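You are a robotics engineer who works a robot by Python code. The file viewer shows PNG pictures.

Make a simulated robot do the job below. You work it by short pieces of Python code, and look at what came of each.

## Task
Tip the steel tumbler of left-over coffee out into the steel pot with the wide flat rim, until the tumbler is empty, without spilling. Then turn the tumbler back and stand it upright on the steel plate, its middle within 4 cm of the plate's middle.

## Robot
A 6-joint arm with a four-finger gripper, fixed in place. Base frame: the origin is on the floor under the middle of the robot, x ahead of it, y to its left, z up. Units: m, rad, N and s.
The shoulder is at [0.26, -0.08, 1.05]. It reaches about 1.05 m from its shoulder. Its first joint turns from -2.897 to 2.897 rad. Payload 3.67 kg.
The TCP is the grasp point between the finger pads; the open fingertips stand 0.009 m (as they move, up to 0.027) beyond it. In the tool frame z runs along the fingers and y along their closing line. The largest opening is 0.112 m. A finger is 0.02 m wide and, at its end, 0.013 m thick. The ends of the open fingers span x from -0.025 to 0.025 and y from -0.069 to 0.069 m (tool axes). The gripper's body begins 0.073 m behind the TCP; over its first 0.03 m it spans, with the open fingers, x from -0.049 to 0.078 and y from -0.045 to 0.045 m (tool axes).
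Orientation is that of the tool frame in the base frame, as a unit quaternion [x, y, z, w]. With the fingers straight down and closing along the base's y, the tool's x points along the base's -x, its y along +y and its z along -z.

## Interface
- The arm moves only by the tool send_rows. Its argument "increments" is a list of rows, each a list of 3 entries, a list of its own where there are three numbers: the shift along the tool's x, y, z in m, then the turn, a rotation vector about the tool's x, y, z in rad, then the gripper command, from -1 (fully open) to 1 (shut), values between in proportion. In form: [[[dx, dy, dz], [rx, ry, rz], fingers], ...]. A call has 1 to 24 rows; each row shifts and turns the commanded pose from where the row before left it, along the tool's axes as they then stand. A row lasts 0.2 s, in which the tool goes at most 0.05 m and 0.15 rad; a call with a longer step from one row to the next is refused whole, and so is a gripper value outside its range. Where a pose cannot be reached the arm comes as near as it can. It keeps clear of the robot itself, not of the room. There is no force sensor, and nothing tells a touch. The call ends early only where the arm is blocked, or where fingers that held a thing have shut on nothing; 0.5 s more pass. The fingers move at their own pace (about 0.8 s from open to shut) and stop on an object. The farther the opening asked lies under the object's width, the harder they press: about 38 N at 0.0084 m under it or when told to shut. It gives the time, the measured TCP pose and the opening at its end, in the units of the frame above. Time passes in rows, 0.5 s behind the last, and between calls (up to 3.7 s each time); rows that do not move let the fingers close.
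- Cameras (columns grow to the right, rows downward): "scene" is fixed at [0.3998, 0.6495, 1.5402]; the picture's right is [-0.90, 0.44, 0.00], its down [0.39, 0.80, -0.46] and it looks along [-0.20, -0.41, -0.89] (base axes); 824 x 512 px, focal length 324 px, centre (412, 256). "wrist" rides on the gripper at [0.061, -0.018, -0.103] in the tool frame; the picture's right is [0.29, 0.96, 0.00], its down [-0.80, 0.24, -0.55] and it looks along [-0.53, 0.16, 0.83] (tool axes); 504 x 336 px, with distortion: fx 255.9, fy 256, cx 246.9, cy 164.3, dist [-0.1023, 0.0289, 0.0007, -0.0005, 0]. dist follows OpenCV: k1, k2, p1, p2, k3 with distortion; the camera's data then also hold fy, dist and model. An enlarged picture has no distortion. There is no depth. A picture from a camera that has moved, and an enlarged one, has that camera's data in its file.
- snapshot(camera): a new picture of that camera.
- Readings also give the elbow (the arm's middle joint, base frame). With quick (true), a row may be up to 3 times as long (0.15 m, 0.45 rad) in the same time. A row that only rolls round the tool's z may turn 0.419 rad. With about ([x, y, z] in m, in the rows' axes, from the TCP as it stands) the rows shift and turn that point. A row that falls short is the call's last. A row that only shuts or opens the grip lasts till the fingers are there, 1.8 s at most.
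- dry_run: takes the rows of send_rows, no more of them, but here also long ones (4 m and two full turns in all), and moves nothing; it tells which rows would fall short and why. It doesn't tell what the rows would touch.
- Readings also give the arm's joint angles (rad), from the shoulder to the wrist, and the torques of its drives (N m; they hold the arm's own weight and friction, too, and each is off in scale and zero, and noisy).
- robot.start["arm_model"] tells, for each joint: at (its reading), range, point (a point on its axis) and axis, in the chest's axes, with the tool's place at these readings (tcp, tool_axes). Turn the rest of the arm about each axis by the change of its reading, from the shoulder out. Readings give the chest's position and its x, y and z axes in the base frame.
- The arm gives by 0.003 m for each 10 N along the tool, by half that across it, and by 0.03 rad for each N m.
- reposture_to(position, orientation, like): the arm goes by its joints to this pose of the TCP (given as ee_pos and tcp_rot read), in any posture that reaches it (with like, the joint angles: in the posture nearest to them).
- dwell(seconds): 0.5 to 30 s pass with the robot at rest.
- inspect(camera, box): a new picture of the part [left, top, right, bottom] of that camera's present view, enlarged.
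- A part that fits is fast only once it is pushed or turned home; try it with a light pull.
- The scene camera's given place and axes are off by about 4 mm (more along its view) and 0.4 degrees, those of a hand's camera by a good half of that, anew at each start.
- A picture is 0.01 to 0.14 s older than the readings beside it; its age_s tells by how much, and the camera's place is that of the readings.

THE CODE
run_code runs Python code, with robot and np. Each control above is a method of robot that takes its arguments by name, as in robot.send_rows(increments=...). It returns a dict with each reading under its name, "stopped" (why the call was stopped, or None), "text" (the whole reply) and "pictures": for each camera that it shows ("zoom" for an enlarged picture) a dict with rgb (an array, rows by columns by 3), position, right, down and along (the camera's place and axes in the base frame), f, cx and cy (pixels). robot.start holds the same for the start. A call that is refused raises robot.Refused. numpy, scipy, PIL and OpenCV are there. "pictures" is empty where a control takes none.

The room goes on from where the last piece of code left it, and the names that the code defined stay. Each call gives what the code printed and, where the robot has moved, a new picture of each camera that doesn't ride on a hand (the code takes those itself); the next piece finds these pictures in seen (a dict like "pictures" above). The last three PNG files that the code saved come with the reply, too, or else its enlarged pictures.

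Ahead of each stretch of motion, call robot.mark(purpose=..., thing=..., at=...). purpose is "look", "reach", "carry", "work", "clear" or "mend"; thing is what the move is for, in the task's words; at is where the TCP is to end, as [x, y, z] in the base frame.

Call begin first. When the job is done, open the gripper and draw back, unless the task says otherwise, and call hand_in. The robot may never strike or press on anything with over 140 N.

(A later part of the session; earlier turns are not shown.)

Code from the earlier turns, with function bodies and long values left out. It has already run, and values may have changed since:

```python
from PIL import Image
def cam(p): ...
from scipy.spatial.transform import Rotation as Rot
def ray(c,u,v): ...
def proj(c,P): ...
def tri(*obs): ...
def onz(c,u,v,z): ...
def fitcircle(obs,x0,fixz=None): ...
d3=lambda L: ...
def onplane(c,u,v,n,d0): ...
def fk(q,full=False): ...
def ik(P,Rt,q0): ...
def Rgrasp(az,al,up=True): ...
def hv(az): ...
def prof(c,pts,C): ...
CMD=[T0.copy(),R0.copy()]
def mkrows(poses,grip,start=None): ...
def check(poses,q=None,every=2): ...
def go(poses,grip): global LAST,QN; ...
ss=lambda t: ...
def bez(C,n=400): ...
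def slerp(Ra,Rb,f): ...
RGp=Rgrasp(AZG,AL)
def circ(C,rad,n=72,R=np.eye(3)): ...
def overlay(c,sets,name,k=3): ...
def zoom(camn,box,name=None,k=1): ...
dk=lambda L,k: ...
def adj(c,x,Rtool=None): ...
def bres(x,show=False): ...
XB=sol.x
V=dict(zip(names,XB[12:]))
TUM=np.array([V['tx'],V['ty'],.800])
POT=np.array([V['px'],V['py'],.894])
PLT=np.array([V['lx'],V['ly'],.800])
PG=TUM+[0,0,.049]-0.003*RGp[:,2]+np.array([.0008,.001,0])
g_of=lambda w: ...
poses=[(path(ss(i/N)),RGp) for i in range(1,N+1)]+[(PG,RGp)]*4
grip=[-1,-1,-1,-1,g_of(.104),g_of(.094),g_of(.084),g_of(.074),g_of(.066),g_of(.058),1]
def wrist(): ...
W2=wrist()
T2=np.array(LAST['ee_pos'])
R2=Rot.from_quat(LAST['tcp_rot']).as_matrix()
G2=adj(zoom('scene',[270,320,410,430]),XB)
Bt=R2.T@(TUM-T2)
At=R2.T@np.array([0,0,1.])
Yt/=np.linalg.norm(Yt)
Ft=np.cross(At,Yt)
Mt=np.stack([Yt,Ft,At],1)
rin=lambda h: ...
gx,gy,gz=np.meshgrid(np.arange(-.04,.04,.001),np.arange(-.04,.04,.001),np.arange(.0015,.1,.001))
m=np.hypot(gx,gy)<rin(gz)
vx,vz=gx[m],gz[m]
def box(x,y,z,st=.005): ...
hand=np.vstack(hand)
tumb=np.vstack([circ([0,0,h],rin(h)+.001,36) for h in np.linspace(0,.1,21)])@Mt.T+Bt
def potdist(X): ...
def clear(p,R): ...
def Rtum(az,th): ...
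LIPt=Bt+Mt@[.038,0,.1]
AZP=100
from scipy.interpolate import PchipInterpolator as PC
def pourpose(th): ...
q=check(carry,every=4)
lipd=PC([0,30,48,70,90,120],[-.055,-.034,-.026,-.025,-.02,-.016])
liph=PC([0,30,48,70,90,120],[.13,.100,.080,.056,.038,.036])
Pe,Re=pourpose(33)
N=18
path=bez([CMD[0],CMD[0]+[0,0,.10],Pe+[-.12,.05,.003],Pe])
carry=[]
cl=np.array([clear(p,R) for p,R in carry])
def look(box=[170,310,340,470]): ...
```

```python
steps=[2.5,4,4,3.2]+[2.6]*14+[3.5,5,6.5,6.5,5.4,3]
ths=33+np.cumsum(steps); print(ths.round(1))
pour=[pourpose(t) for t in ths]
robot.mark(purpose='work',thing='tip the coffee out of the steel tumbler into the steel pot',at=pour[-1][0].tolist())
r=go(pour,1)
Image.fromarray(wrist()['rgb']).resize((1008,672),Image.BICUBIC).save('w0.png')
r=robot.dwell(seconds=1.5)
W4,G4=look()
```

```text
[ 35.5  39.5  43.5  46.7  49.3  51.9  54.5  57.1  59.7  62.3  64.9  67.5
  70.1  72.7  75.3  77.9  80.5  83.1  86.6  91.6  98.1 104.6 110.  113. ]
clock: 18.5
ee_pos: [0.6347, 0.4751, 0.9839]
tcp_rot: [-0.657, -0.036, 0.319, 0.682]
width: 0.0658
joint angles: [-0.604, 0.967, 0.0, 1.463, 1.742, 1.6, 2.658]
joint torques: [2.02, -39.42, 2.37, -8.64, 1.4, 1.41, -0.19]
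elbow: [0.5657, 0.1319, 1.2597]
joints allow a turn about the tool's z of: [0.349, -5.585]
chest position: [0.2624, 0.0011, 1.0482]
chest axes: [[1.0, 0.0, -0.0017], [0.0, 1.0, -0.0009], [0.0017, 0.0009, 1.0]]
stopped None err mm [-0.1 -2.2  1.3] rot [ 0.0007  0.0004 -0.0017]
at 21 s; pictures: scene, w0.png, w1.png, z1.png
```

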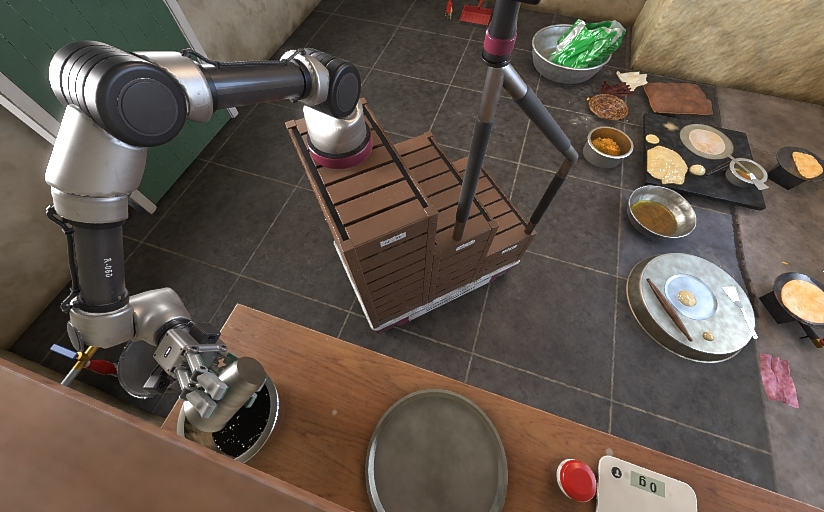

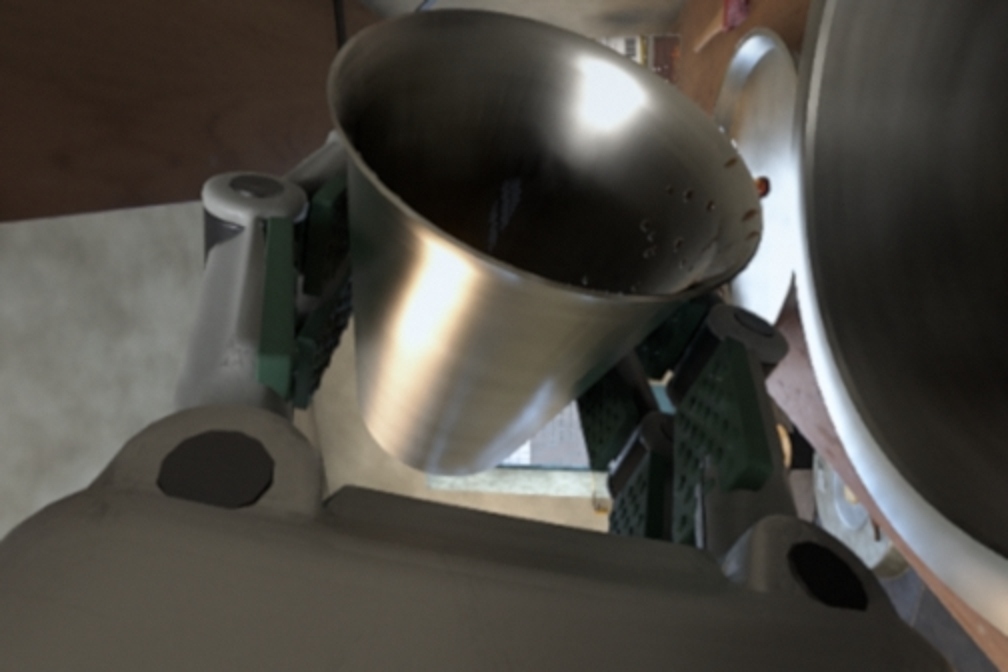

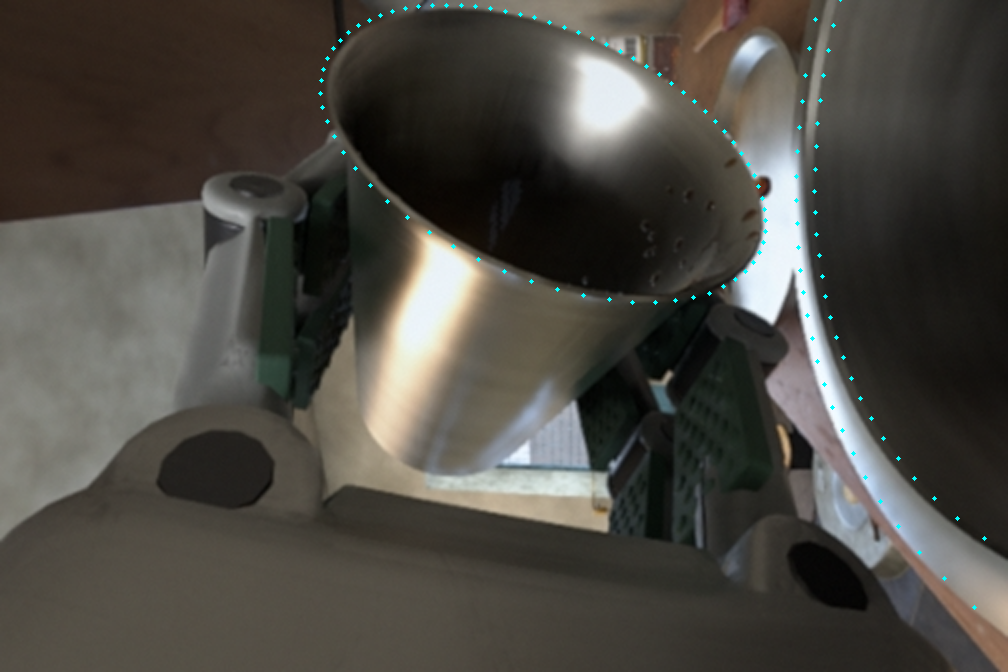

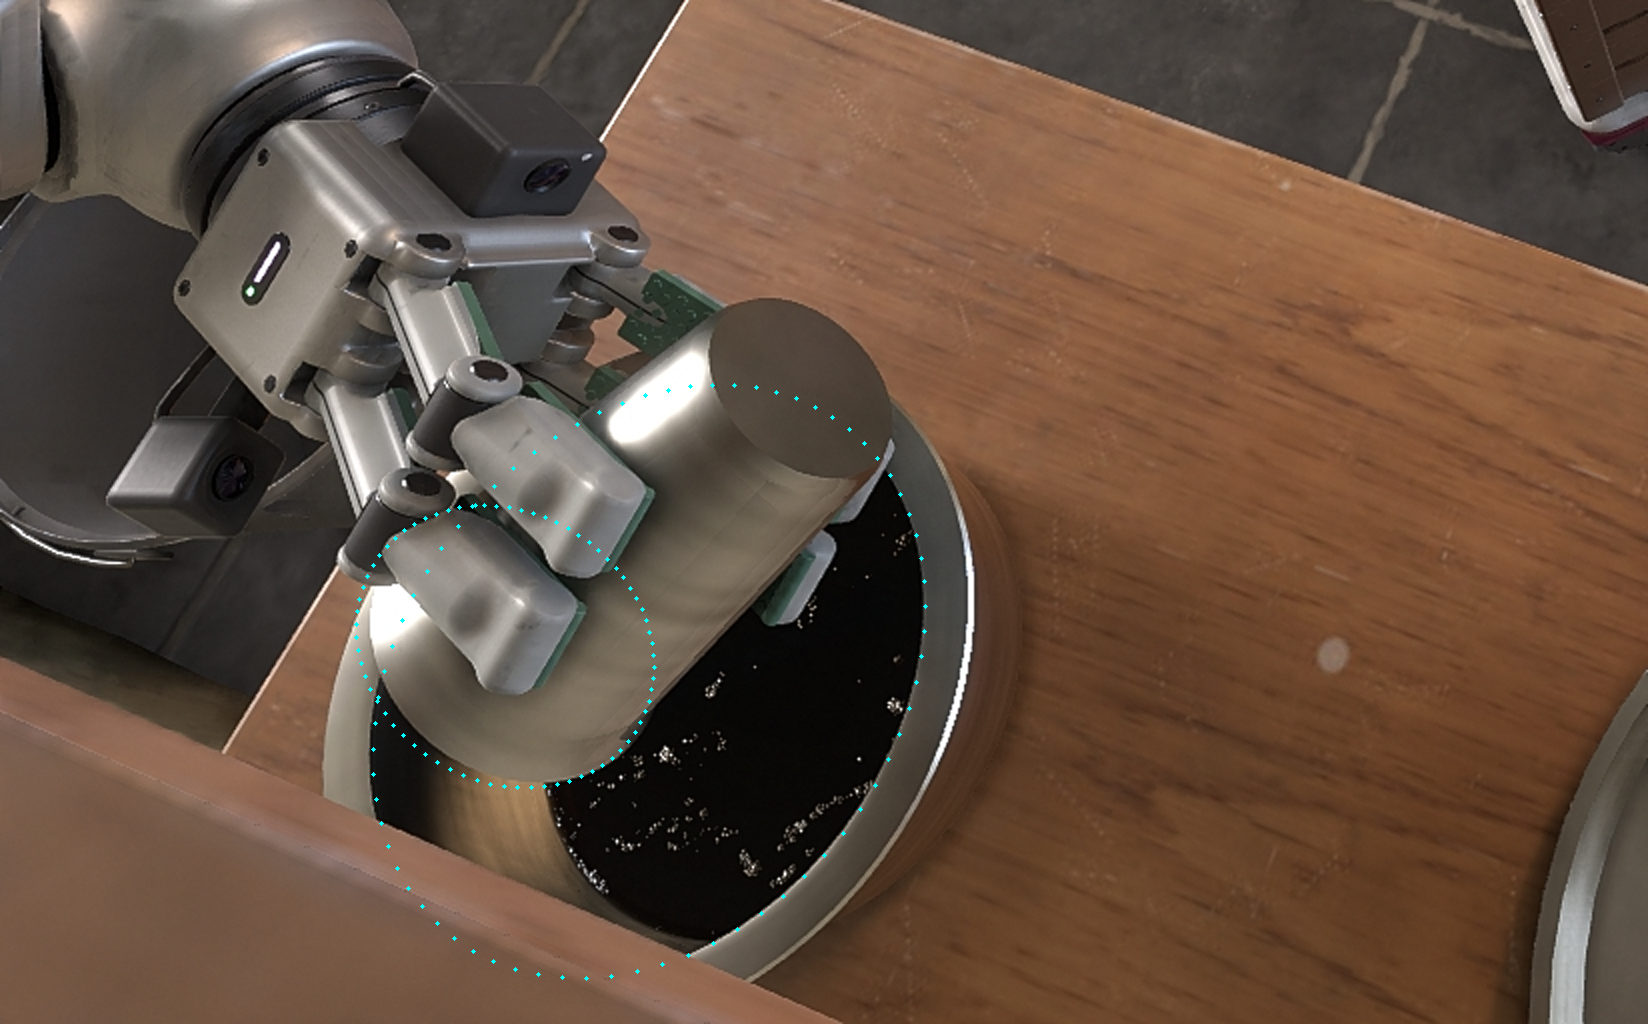

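```python
T4=np.array(LAST['ee_pos']); R4=Rot.from_quat(LAST['tcp_rot']).as_matrix()
for uv,y in [((440,86),-.015),((505,152),-.015),((540,86),.015),((605,152),.015)]:
    print('2nd cam corner',(R4.T@(onplane(G4,uv[0]/2,uv[1]/2,R4[:,1],R4[:,1]@T4+y)-T4)).round(3))
hand=np.vstack([hand,box((-.06,-.03),(-.018,.018),(-.135,-.103))])
AZL=106; RL=Rtum(AZL,0)
Pset=PLT+[0,0,.002]-RL@Bt; Pab=Pset+[0,0,.02]
N=24
st=np.array([2,5,7.5,8,8,8,8,8,8,8,8,8,7.5,7,5.5,4,2,.5]+[0]*6); ths=113-np.cumsum(st)*113/st.sum()
Pm=pourpose(60)[0]+[0,0,.004]
path=bez([Pm,Pm+[-.09,.07,.012],Pab+[.01,-.01,.10],Pab])
back=[]
for i in range(1,N+1):
    th=max(ths[i-1],0); f=ss((i-4)/(N-4))
    base=pourpose(max(th,60))[0]+np.array([0,0,.004])*ss(i/5)
    az=AZP+(AZL-AZP)*ss((i-8)/14)
    back.append((base+path(f)-Pm,Rtum(az,th)))
def platedist(X):
    rr=np.hypot(X[:,0]-PLT[0],X[:,1]-PLT[1]); return np.hypot(np.maximum(X[:,2]-.822,0),np.maximum(np.maximum(rr-.133,.122-rr),0)).min()
cl=[]
for (p,R),th in zip(back,ths):
    c=np.r_[clear(p,R),round(platedist(np.vstack([hand,tumb])@R.T+p),3)]; cl.append(c); print(round(th),p.round(3),c)
print('set clearance',platedist(hand@RL.T+Pset),(hand@RL.T+Pset)[:,2].min())
check(back,every=4); rows=mkrows(back,1)
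print(max(np.linalg.norm(r[0]) for r in rows),max(np.linalg.norm(r[1]) for r in rows))
d=robot.dry_run(increments=rows)['text']; print(d)
cl=np.array(cl)
assert cl[:,[0,1,4]].min()>.012 and 'every row' in d
robot.mark(purpose='carry',thing='empty steel tumbler to the steel plate',at=Pset.tolist())
r=go(back,1)
W5=wrist(); T5=np.array(LAST['ee_pos']); R5=Rot.from_quat(LAST['tcp_rot']).as_matrix()
overlay(W5,[(circ([0,0,.1],.038)@Mt.T+Bt)@R5.T+T5,circ([PLT[0],PLT[1],.821],.1325)],'w1.png',3)
G5=adj(zoom('scene',[340,370,540,512]),XB); overlay(G5,[circ([PLT[0],PLT[1],.821],.1325)],'z1.png',2)
```

```text
2nd cam corner [-0.049 -0.015 -0.115]
2nd cam corner [-0.048 -0.015 -0.084]
2nd cam corner [-0.05   0.015 -0.116]
2nd cam corner [-0.048  0.015 -0.084]
111 [0.633 0.477 0.982] [0.018 0.059 0.897 1.04  0.221]
106 [0.628 0.476 0.98 ] [0.021 0.057 0.903 1.038 0.218]
98 [0.621 0.475 0.977] [0.025 0.053 0.912 1.033 0.212]
90 [0.614 0.474 0.972] [0.023 0.048 0.918 1.027 0.207]
82 [0.605 0.474 0.97 ] [0.02  0.045 0.914 1.033 0.202]
74 [0.594 0.478 0.972] [0.021 0.046 0.914 1.05  0.195]
66 [0.581 0.485 0.973] [0.023 0.049 0.915 1.066 0.185]
58 [0.568 0.496 0.975] [0.026 0.053 0.915 1.081 0.171]
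50 [0.554 0.51  0.975] [0.031 0.06  0.916 1.093 0.156]
42 [0.539 0.526 0.976] [0.038 0.07  0.917 1.102 0.14 ]
34 [0.523 0.545 0.975] [0.048 0.083 0.919 1.108 0.125]
26 [0.506 0.565 0.974] [0.056 0.099 0.921 1.11  0.11 ]
19 [0.489 0.586 0.971] [0.066 0.118 0.922 1.111 0.099]
12 [0.472 0.608 0.967] [0.077 0.137 0.923 1.111 0.092]
6 [0.456 0.63  0.962] [0.087 0.158 0.922 1.107 0.087]
2 [0.441 0.651 0.955] [0.097 0.18  0.918 1.1   0.082]
0 [0.426 0.671 0.946] [0.107 0.201 0.91  1.091 0.078]
0 [0.414 0.689 0.935] [0.118 0.221 0.9   1.08  0.08 ]
0 [0.404 0.704 0.922] [0.119 0.237 0.887 1.068 0.079]
0 [0.396 0.716 0.908] [0.116 0.249 0.873 1.054 0.065]
0 [0.391 0.723 0.895] [0.111 0.255 0.859 1.04  0.051]
0 [0.388 0.726 0.883] [0.107 0.257 0.848 1.029 0.04 ]
0 [0.387 0.727 0.876] [0.104 0.258 0.84  1.021 0.032]
0 [0.387 0.728 0.873] [0.103 0.258 0.838 1.018 0.029]
set clearance 0.009503253136606443 0.8178150044433248
0 [0.633 0.477 0.982] [-0.61  0.97  0.    1.45  1.73  1.59  2.63] dq 0.03 e 0.0
4 [0.605 0.474 0.97 ] [-0.64  0.89  0.    1.54  1.64  1.46  2.16] dq 0.13 e 0.0
8 [0.554 0.51  0.975] [-0.76  0.77  0.    1.66  1.66  1.2   1.65] dq 0.13 e 0.0
12 [0.489 0.586 0.971] [-0.96  0.72  0.    1.68  1.82  0.91  1.11] dq 0.14 e 0.0
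16 [0.426 0.671 0.946] [-1.13  0.81  0.    1.56  2.01  0.73  0.74] dq 0.04 e 0.0
20 [0.391 0.723 0.895] [-1.2   0.97  0.    1.4   2.06  0.7   0.72] dq 0.03 e 0.0
23 [0.387 0.728 0.873] [-1.21  1.01  0.    1.38  2.09  0.7   0.69] dq 0.01 e 0.0
0.027867609934973097 0.13987813060955484
every row is in reach
clock: 25.6
ee_pos: [0.3855, 0.7287, 0.8759]
tcp_rot: [0.494, 0.654, 0.344, -0.458]
width: 0.0658
joint angles: [-1.211, 0.997, 0.0, 1.391, 2.082, 0.7, 0.689]
joint torques: [1.57, -42.9, 2.26, -9.87, 1.14, 1.22, -0.2]
elbow: [0.3922, 0.2711, 1.2472]
joints allow a turn about the tool's z of: [2.269, -3.665]
chest position: [0.2609, 0.0011, 1.0497]
chest axes: [[1.0, 0.0, -0.0013], [0.0, 1.0, -0.0017], [0.0013, 0.0017, 1.0]]
stopped None err mm [-1.5  1.   2.8] rot [-0.0052 -0.0018 -0.0005]
at 26 s; pictures: scene, w1.png, z1.png
```

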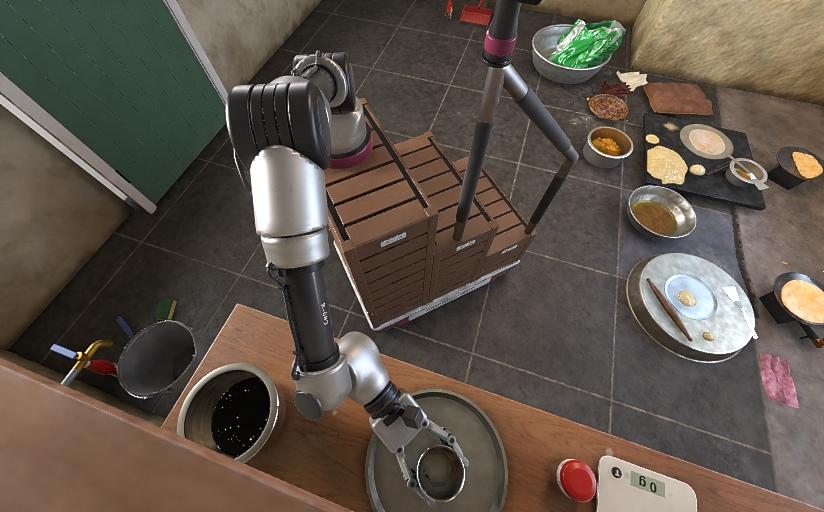

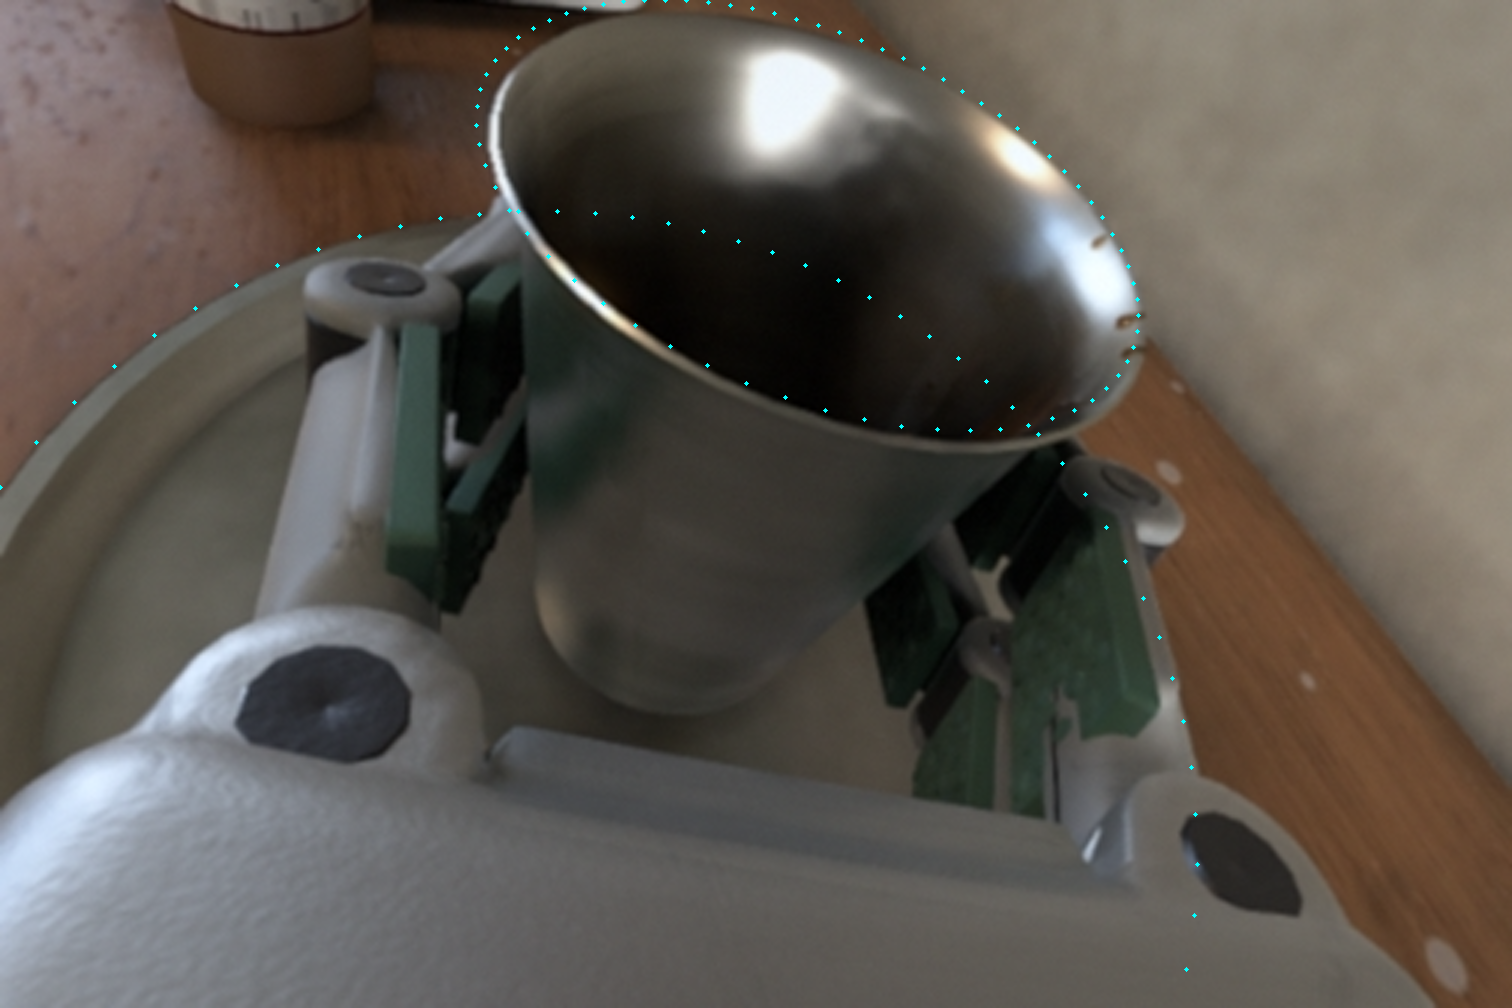

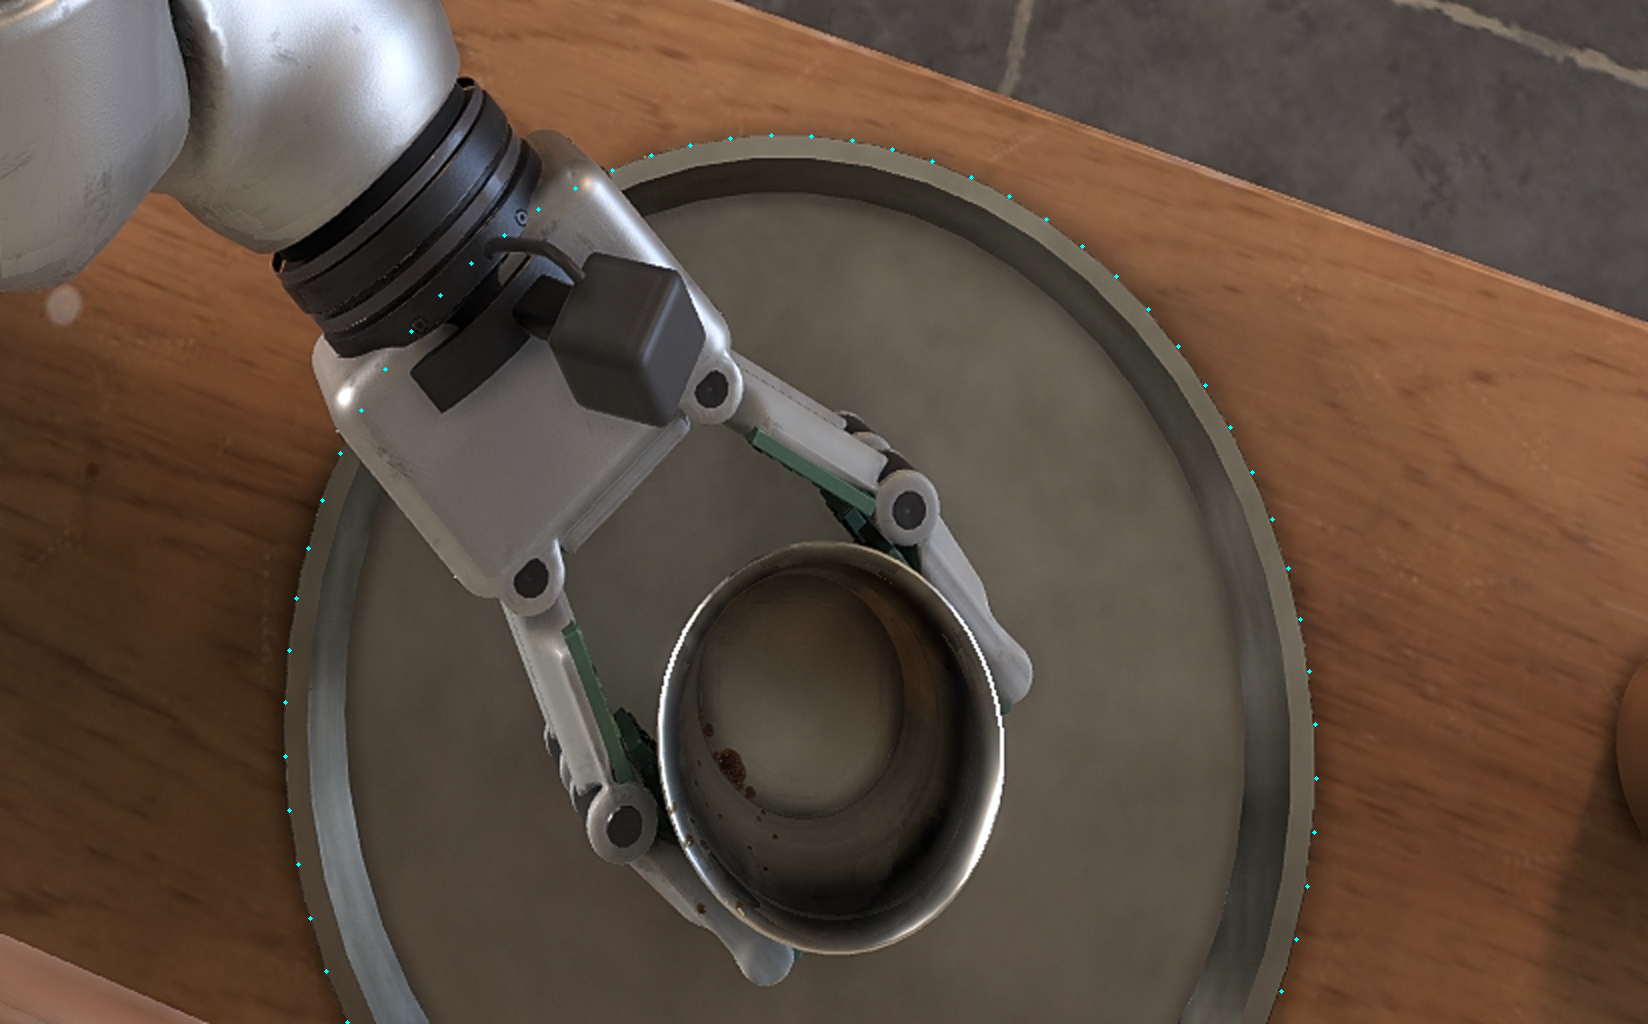

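```python
x,e=fitcircle([(G5,dk([(660,211),(790,192),(920,218),(1060,308),(1170,460),(1230,620),(1246,780),(1225,940),(420,1005),(365,870),(346,700),(365,540)],2)),(W5,dk([(295,366),(215,420),(130,510),(70,610),(45,720)],3))],[.385,.729,.802,.118])
print(x,e)
zf=float(np.clip(x[2],.801,.804))
dz=(T5+R5@Bt)[2]-zf; print('to go',dz)
Pd=CMD[0]-[0,0,dz]; N=6
P0=CMD[0].copy()
r=go([(P0+(Pd-P0)*f,RL) for f in (.12,.40,.68,.86,.96,1)],1)
W6=wrist(); Image.fromarray(W6['rgb']).resize((1512,1008),Image.BICUBIC).save('w1.png')
_=zoom('wrist',[160,170,300,260],'z1.png',2)
```

```text
[0.38492405 0.72982485 0.80176621 0.11920274] [ 0.1  0.1  0.1 -0.5 -1.9 -0.8  0.3  2.4 -0.6 -0.1 -0.5  0.6 -1.6 -0.3
  0.7  1.7  0.4]
to go 0.023021682146989297
clock: 27.0
ee_pos: [0.3859, 0.7282, 0.8541]
tcp_rot: [0.493, 0.654, 0.344, -0.459]
width: 0.0658
joint angles: [-1.21, 1.038, 0.0, 1.377, 2.107, 0.717, 0.654]
joint torques: [3.01, -34.8, 2.04, -7.7, 0.52, 0.07, -0.31]
elbow: [0.3959, 0.279, 1.2301]
joints allow a turn about the tool's z of: [2.269, -3.665]
chest position: [0.2607, 0.0006, 1.0498]
chest axes: [[1.0, 0.0, -0.0012], [0.0, 1.0, -0.0012], [0.0012, 0.0012, 1.0]]
stopped None err mm [-1.1  0.5  4. ] rot [-0.0033 -0.0012  0.0015]
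at 27 s; pictures: scene, w1.png, z1.png
```

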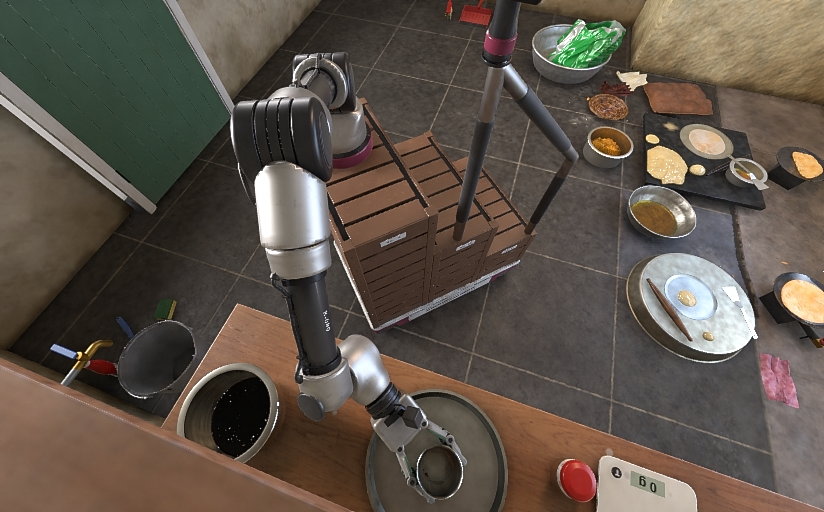

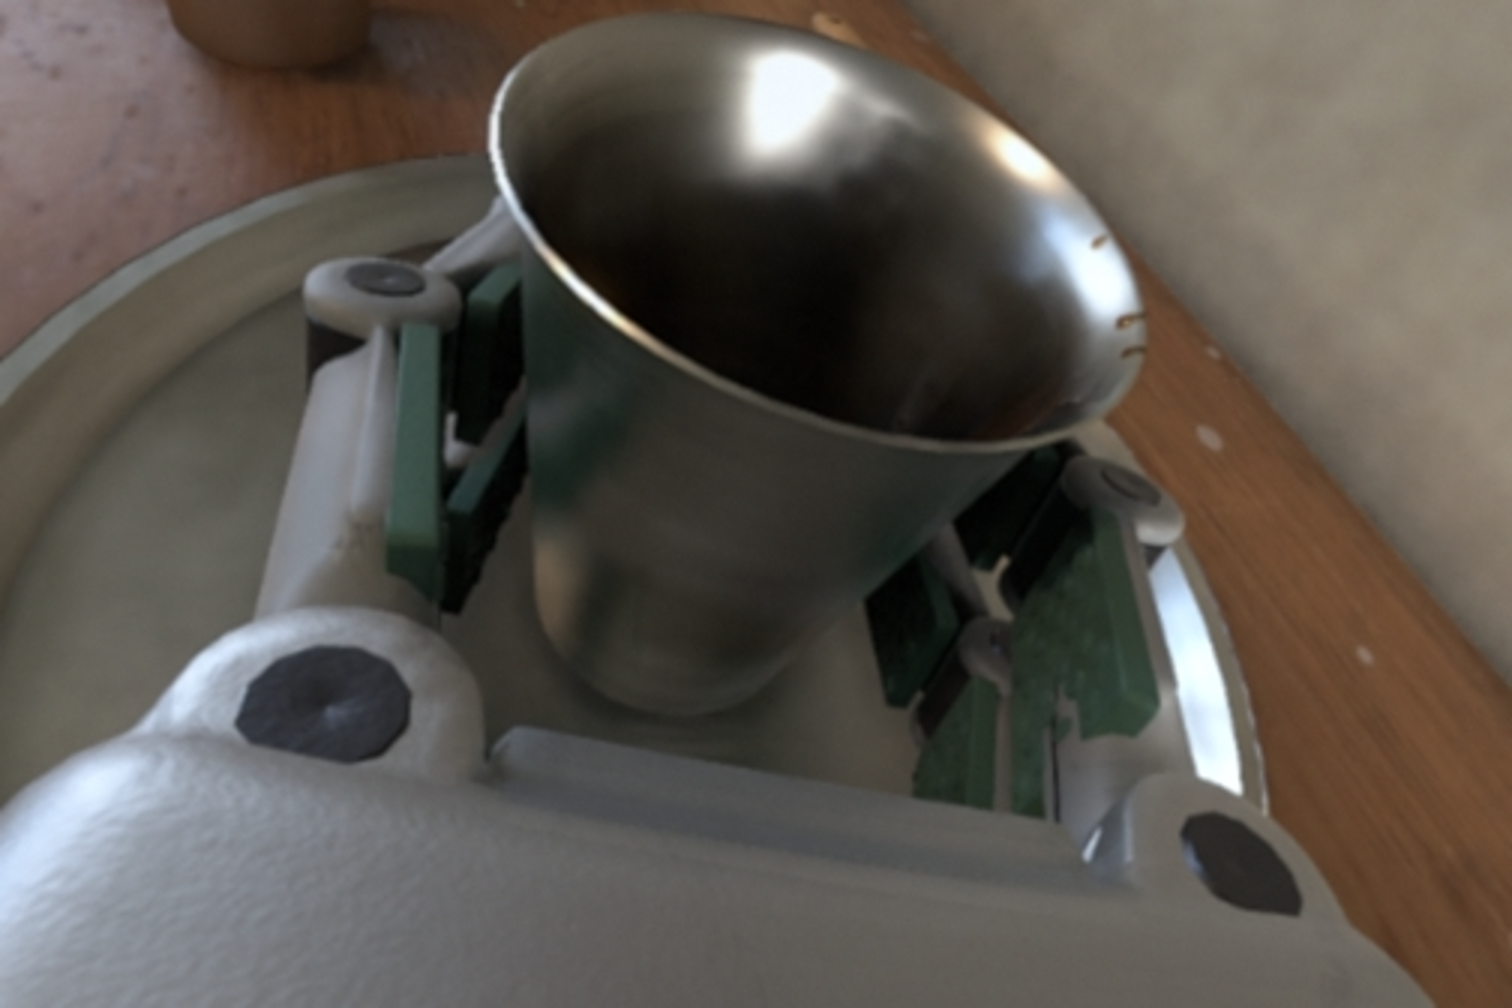

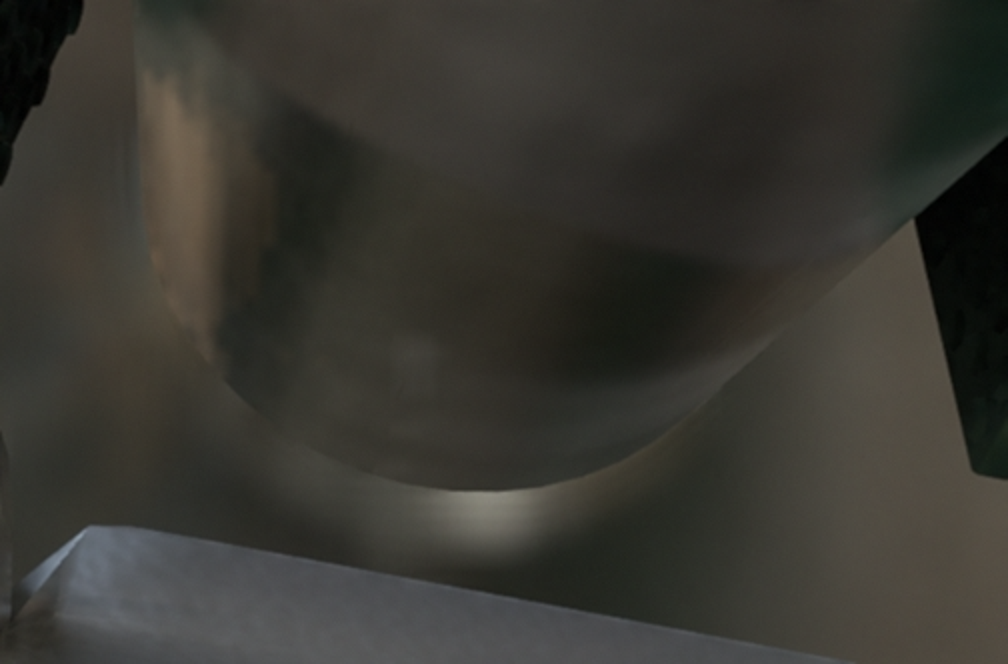

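```python
P0=CMD[0].copy(); Pend=P0-0.14*hv(AZL)+[0,0,.10]
path=bez([P0,P0-0.06*hv(AZL)+[0,0,.032],Pend]); N=9
poses=[(P0,RL)]*5+[(path(ss(i/N)),RL) for i in range(1,N+1)]
grip=[g_of(.066),g_of(.076),g_of(.095),-1,-1]+[-1]*N
check(poses,every=6)
robot.mark(purpose='clear',thing='steel tumbler',at=Pend.tolist())
r=go(poses,grip)
W7=wrist(); overlay(W7,[circ([PLT[0],PLT[1],.902],.038),circ([PLT[0],PLT[1],.802],.026),circ([PLT[0],PLT[1],.821],.1325)],'w1.png',2)
G7=adj(zoom('scene',[340,370,540,512]),XB); overlay(G7,[circ([PLT[0],PLT[1],.902],.038),circ([PLT[0],PLT[1],.821],.1325)],'z1.png',2)
G8=adj(zoom('scene',[150,290,400,512]),XB); overlay(G8,[circ(POT,.074)],'z2.png',2)
```

```text
0 [0.387 0.728 0.85 ] [-1.21  1.05  0.    1.37  2.11  0.72  0.65] dq 0.02 e 0.0
6 [0.392 0.709 0.861] [-1.19  1.01  0.    1.44  2.12  0.75  0.62] dq 0.05 e 0.0
12 [0.424 0.597 0.946] [-1.06  0.72  0.    1.79  2.03  0.84  0.6 ] dq 0.03 e 0.0
13 [0.426 0.593 0.95 ] [-1.05  0.71  0.    1.8   2.02  0.85  0.61] dq 0.01 e 0.0
clock: 31.1
ee_pos: [0.4236, 0.5935, 0.9507]
tcp_rot: [0.493, 0.652, 0.346, -0.461]
width: 0.1119
joint angles: [-1.056, 0.702, 0.0, 1.806, 2.03, 0.848, 0.599]
joint torques: [2.15, -34.88, 2.51, -8.44, 1.0, 1.32, -0.23]
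elbow: [0.4105, 0.1831, 1.3469]
joints allow a turn about the tool's z of: [2.269, -3.491]
chest position: [0.2611, 0.0008, 1.0485]
chest axes: [[1.0, 0.0, -0.0014], [0.0, 1.0, -0.0012], [0.0014, 0.0012, 1.0]]
stopped None err mm [-2.   0.4  0.6] rot [ 0.0026  0.0013 -0.0009]
at 31 s; pictures: scene, w1.png, z1.png, z2.png
```

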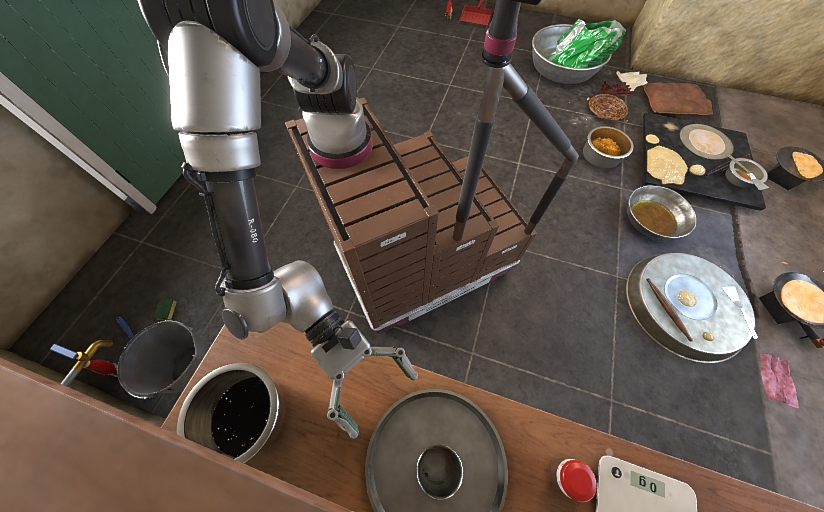

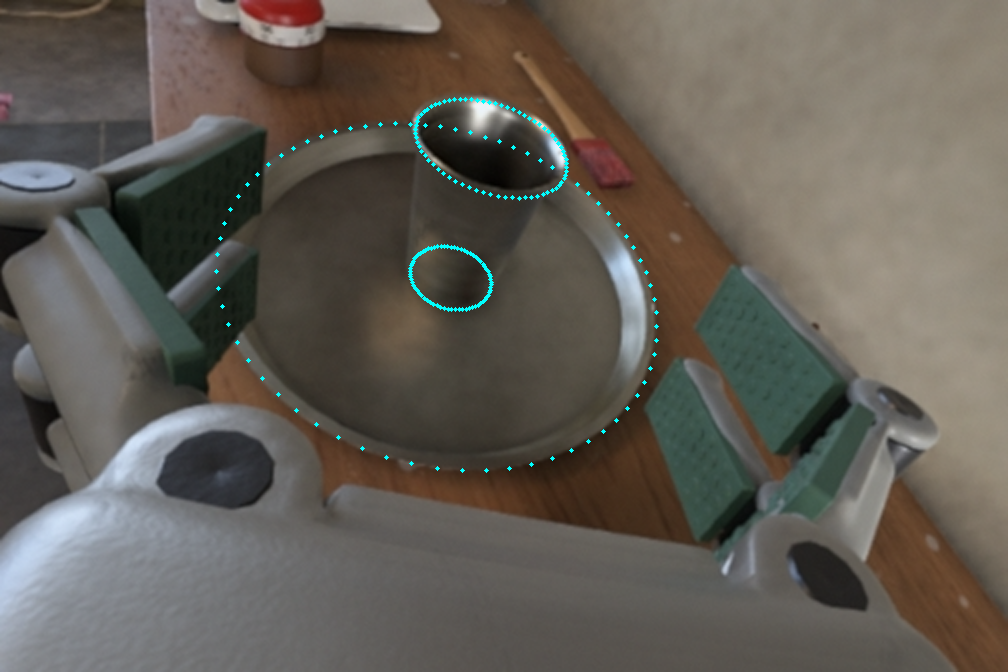

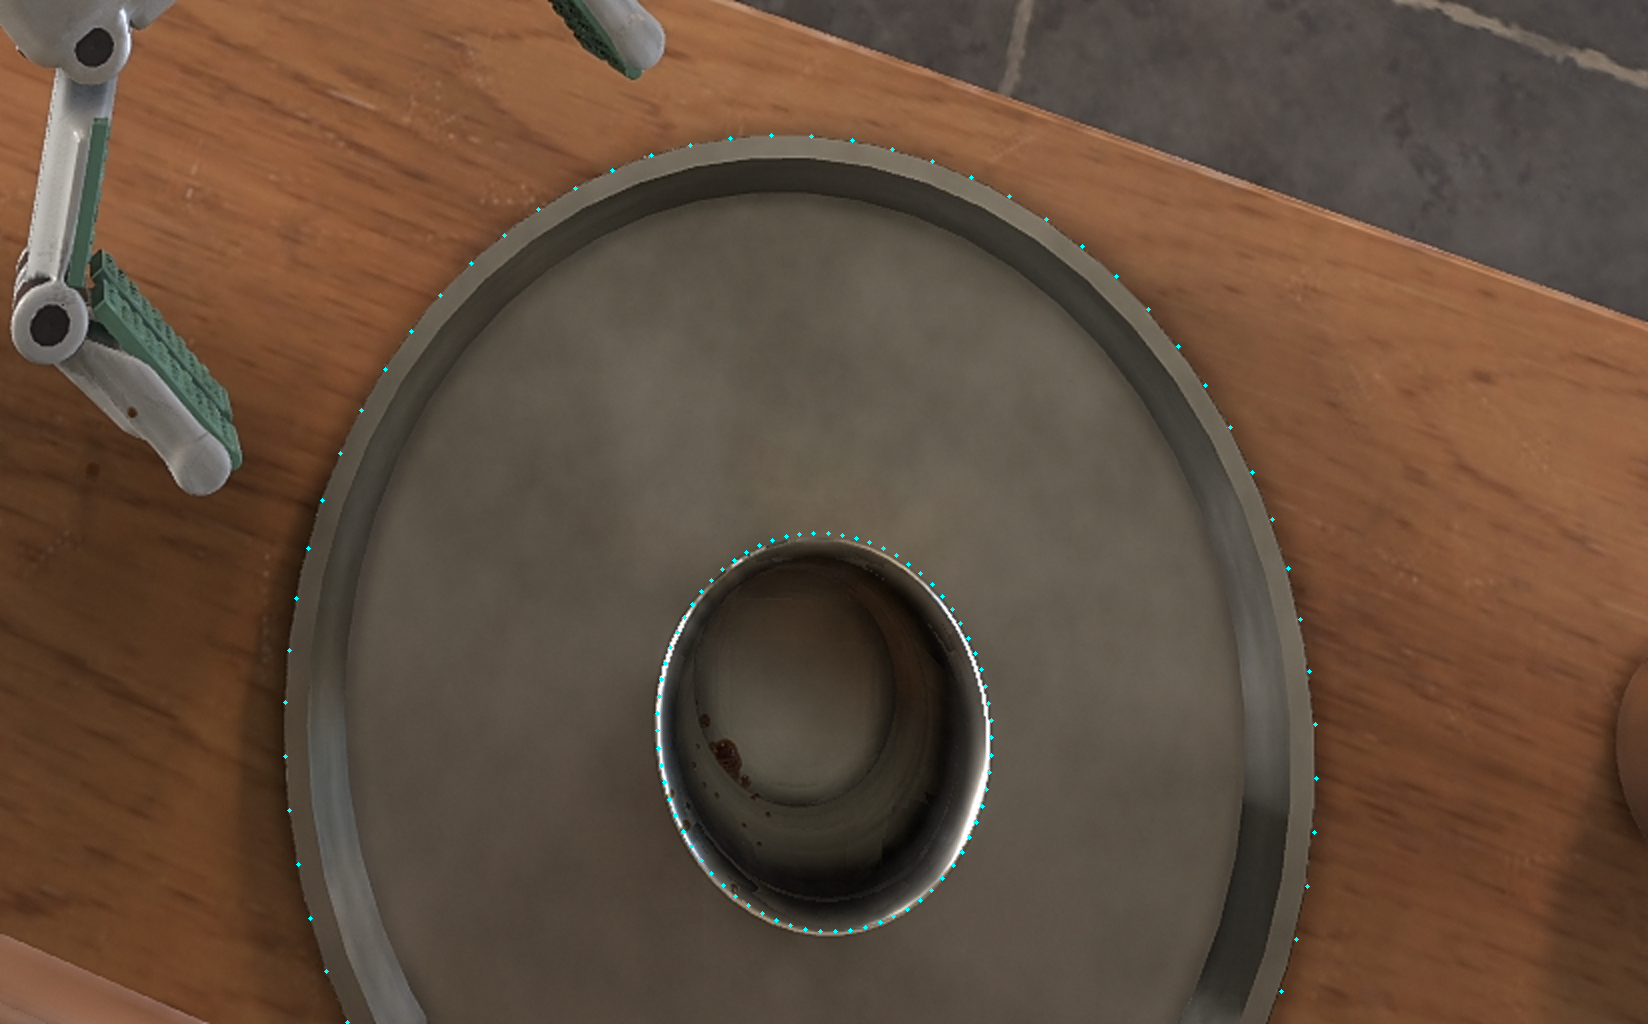

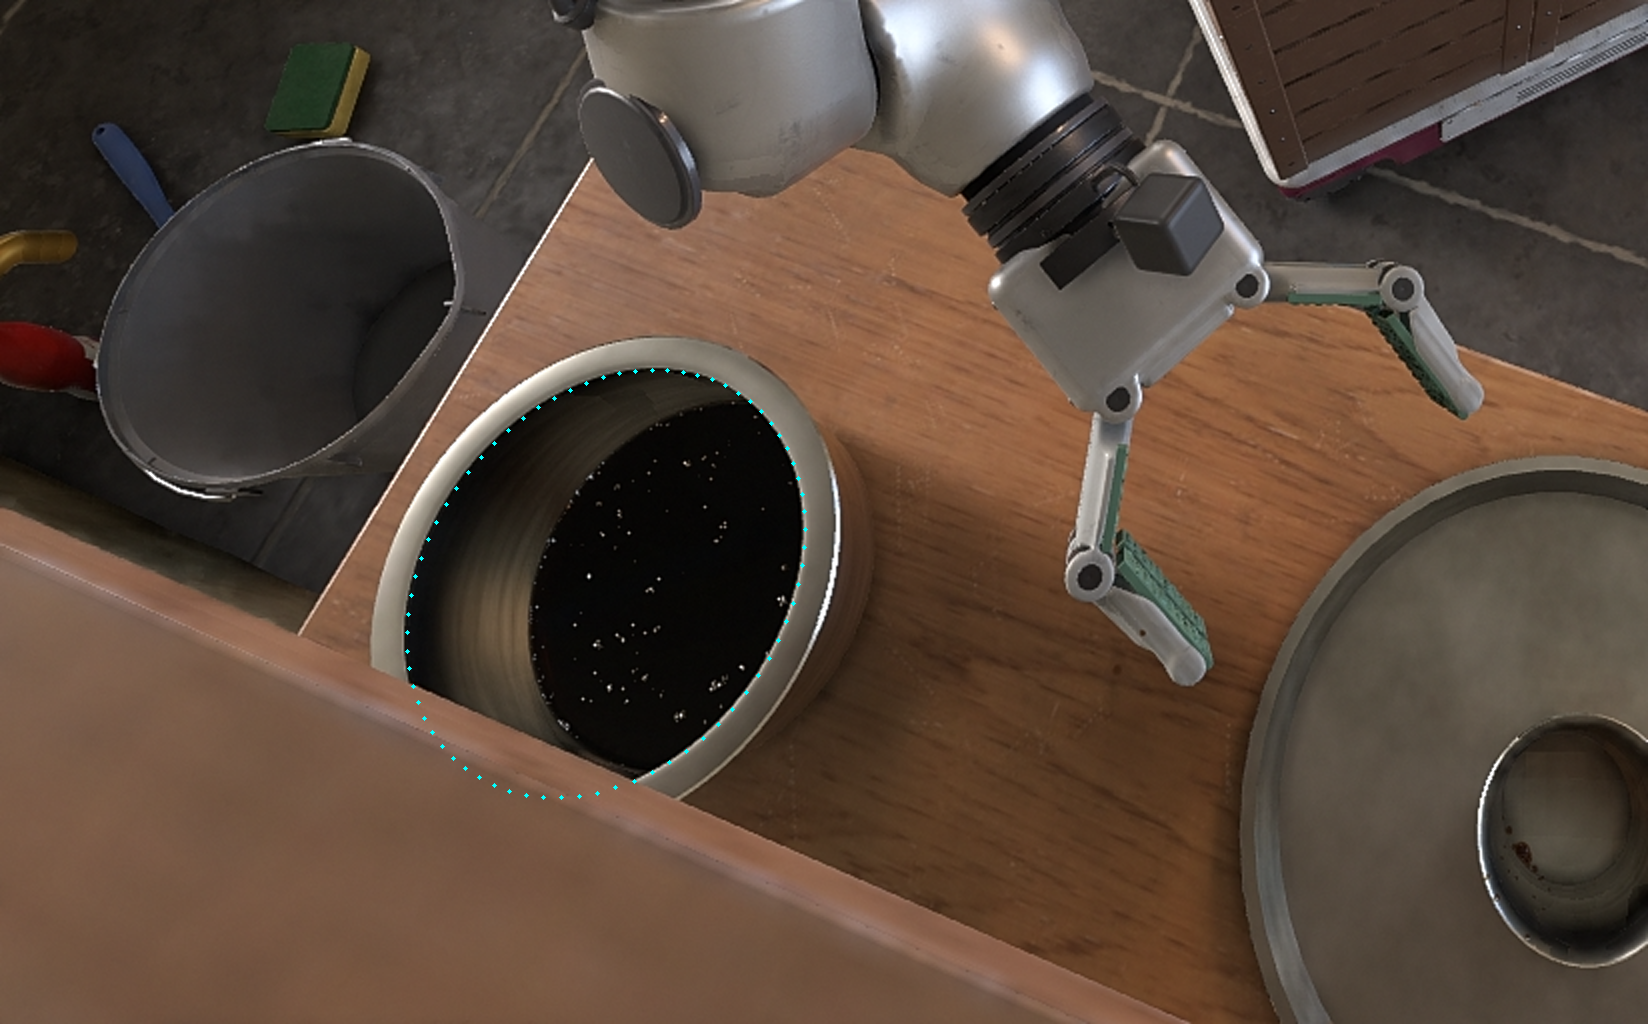

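Request:
hand_in()

```text
Handed in.
```

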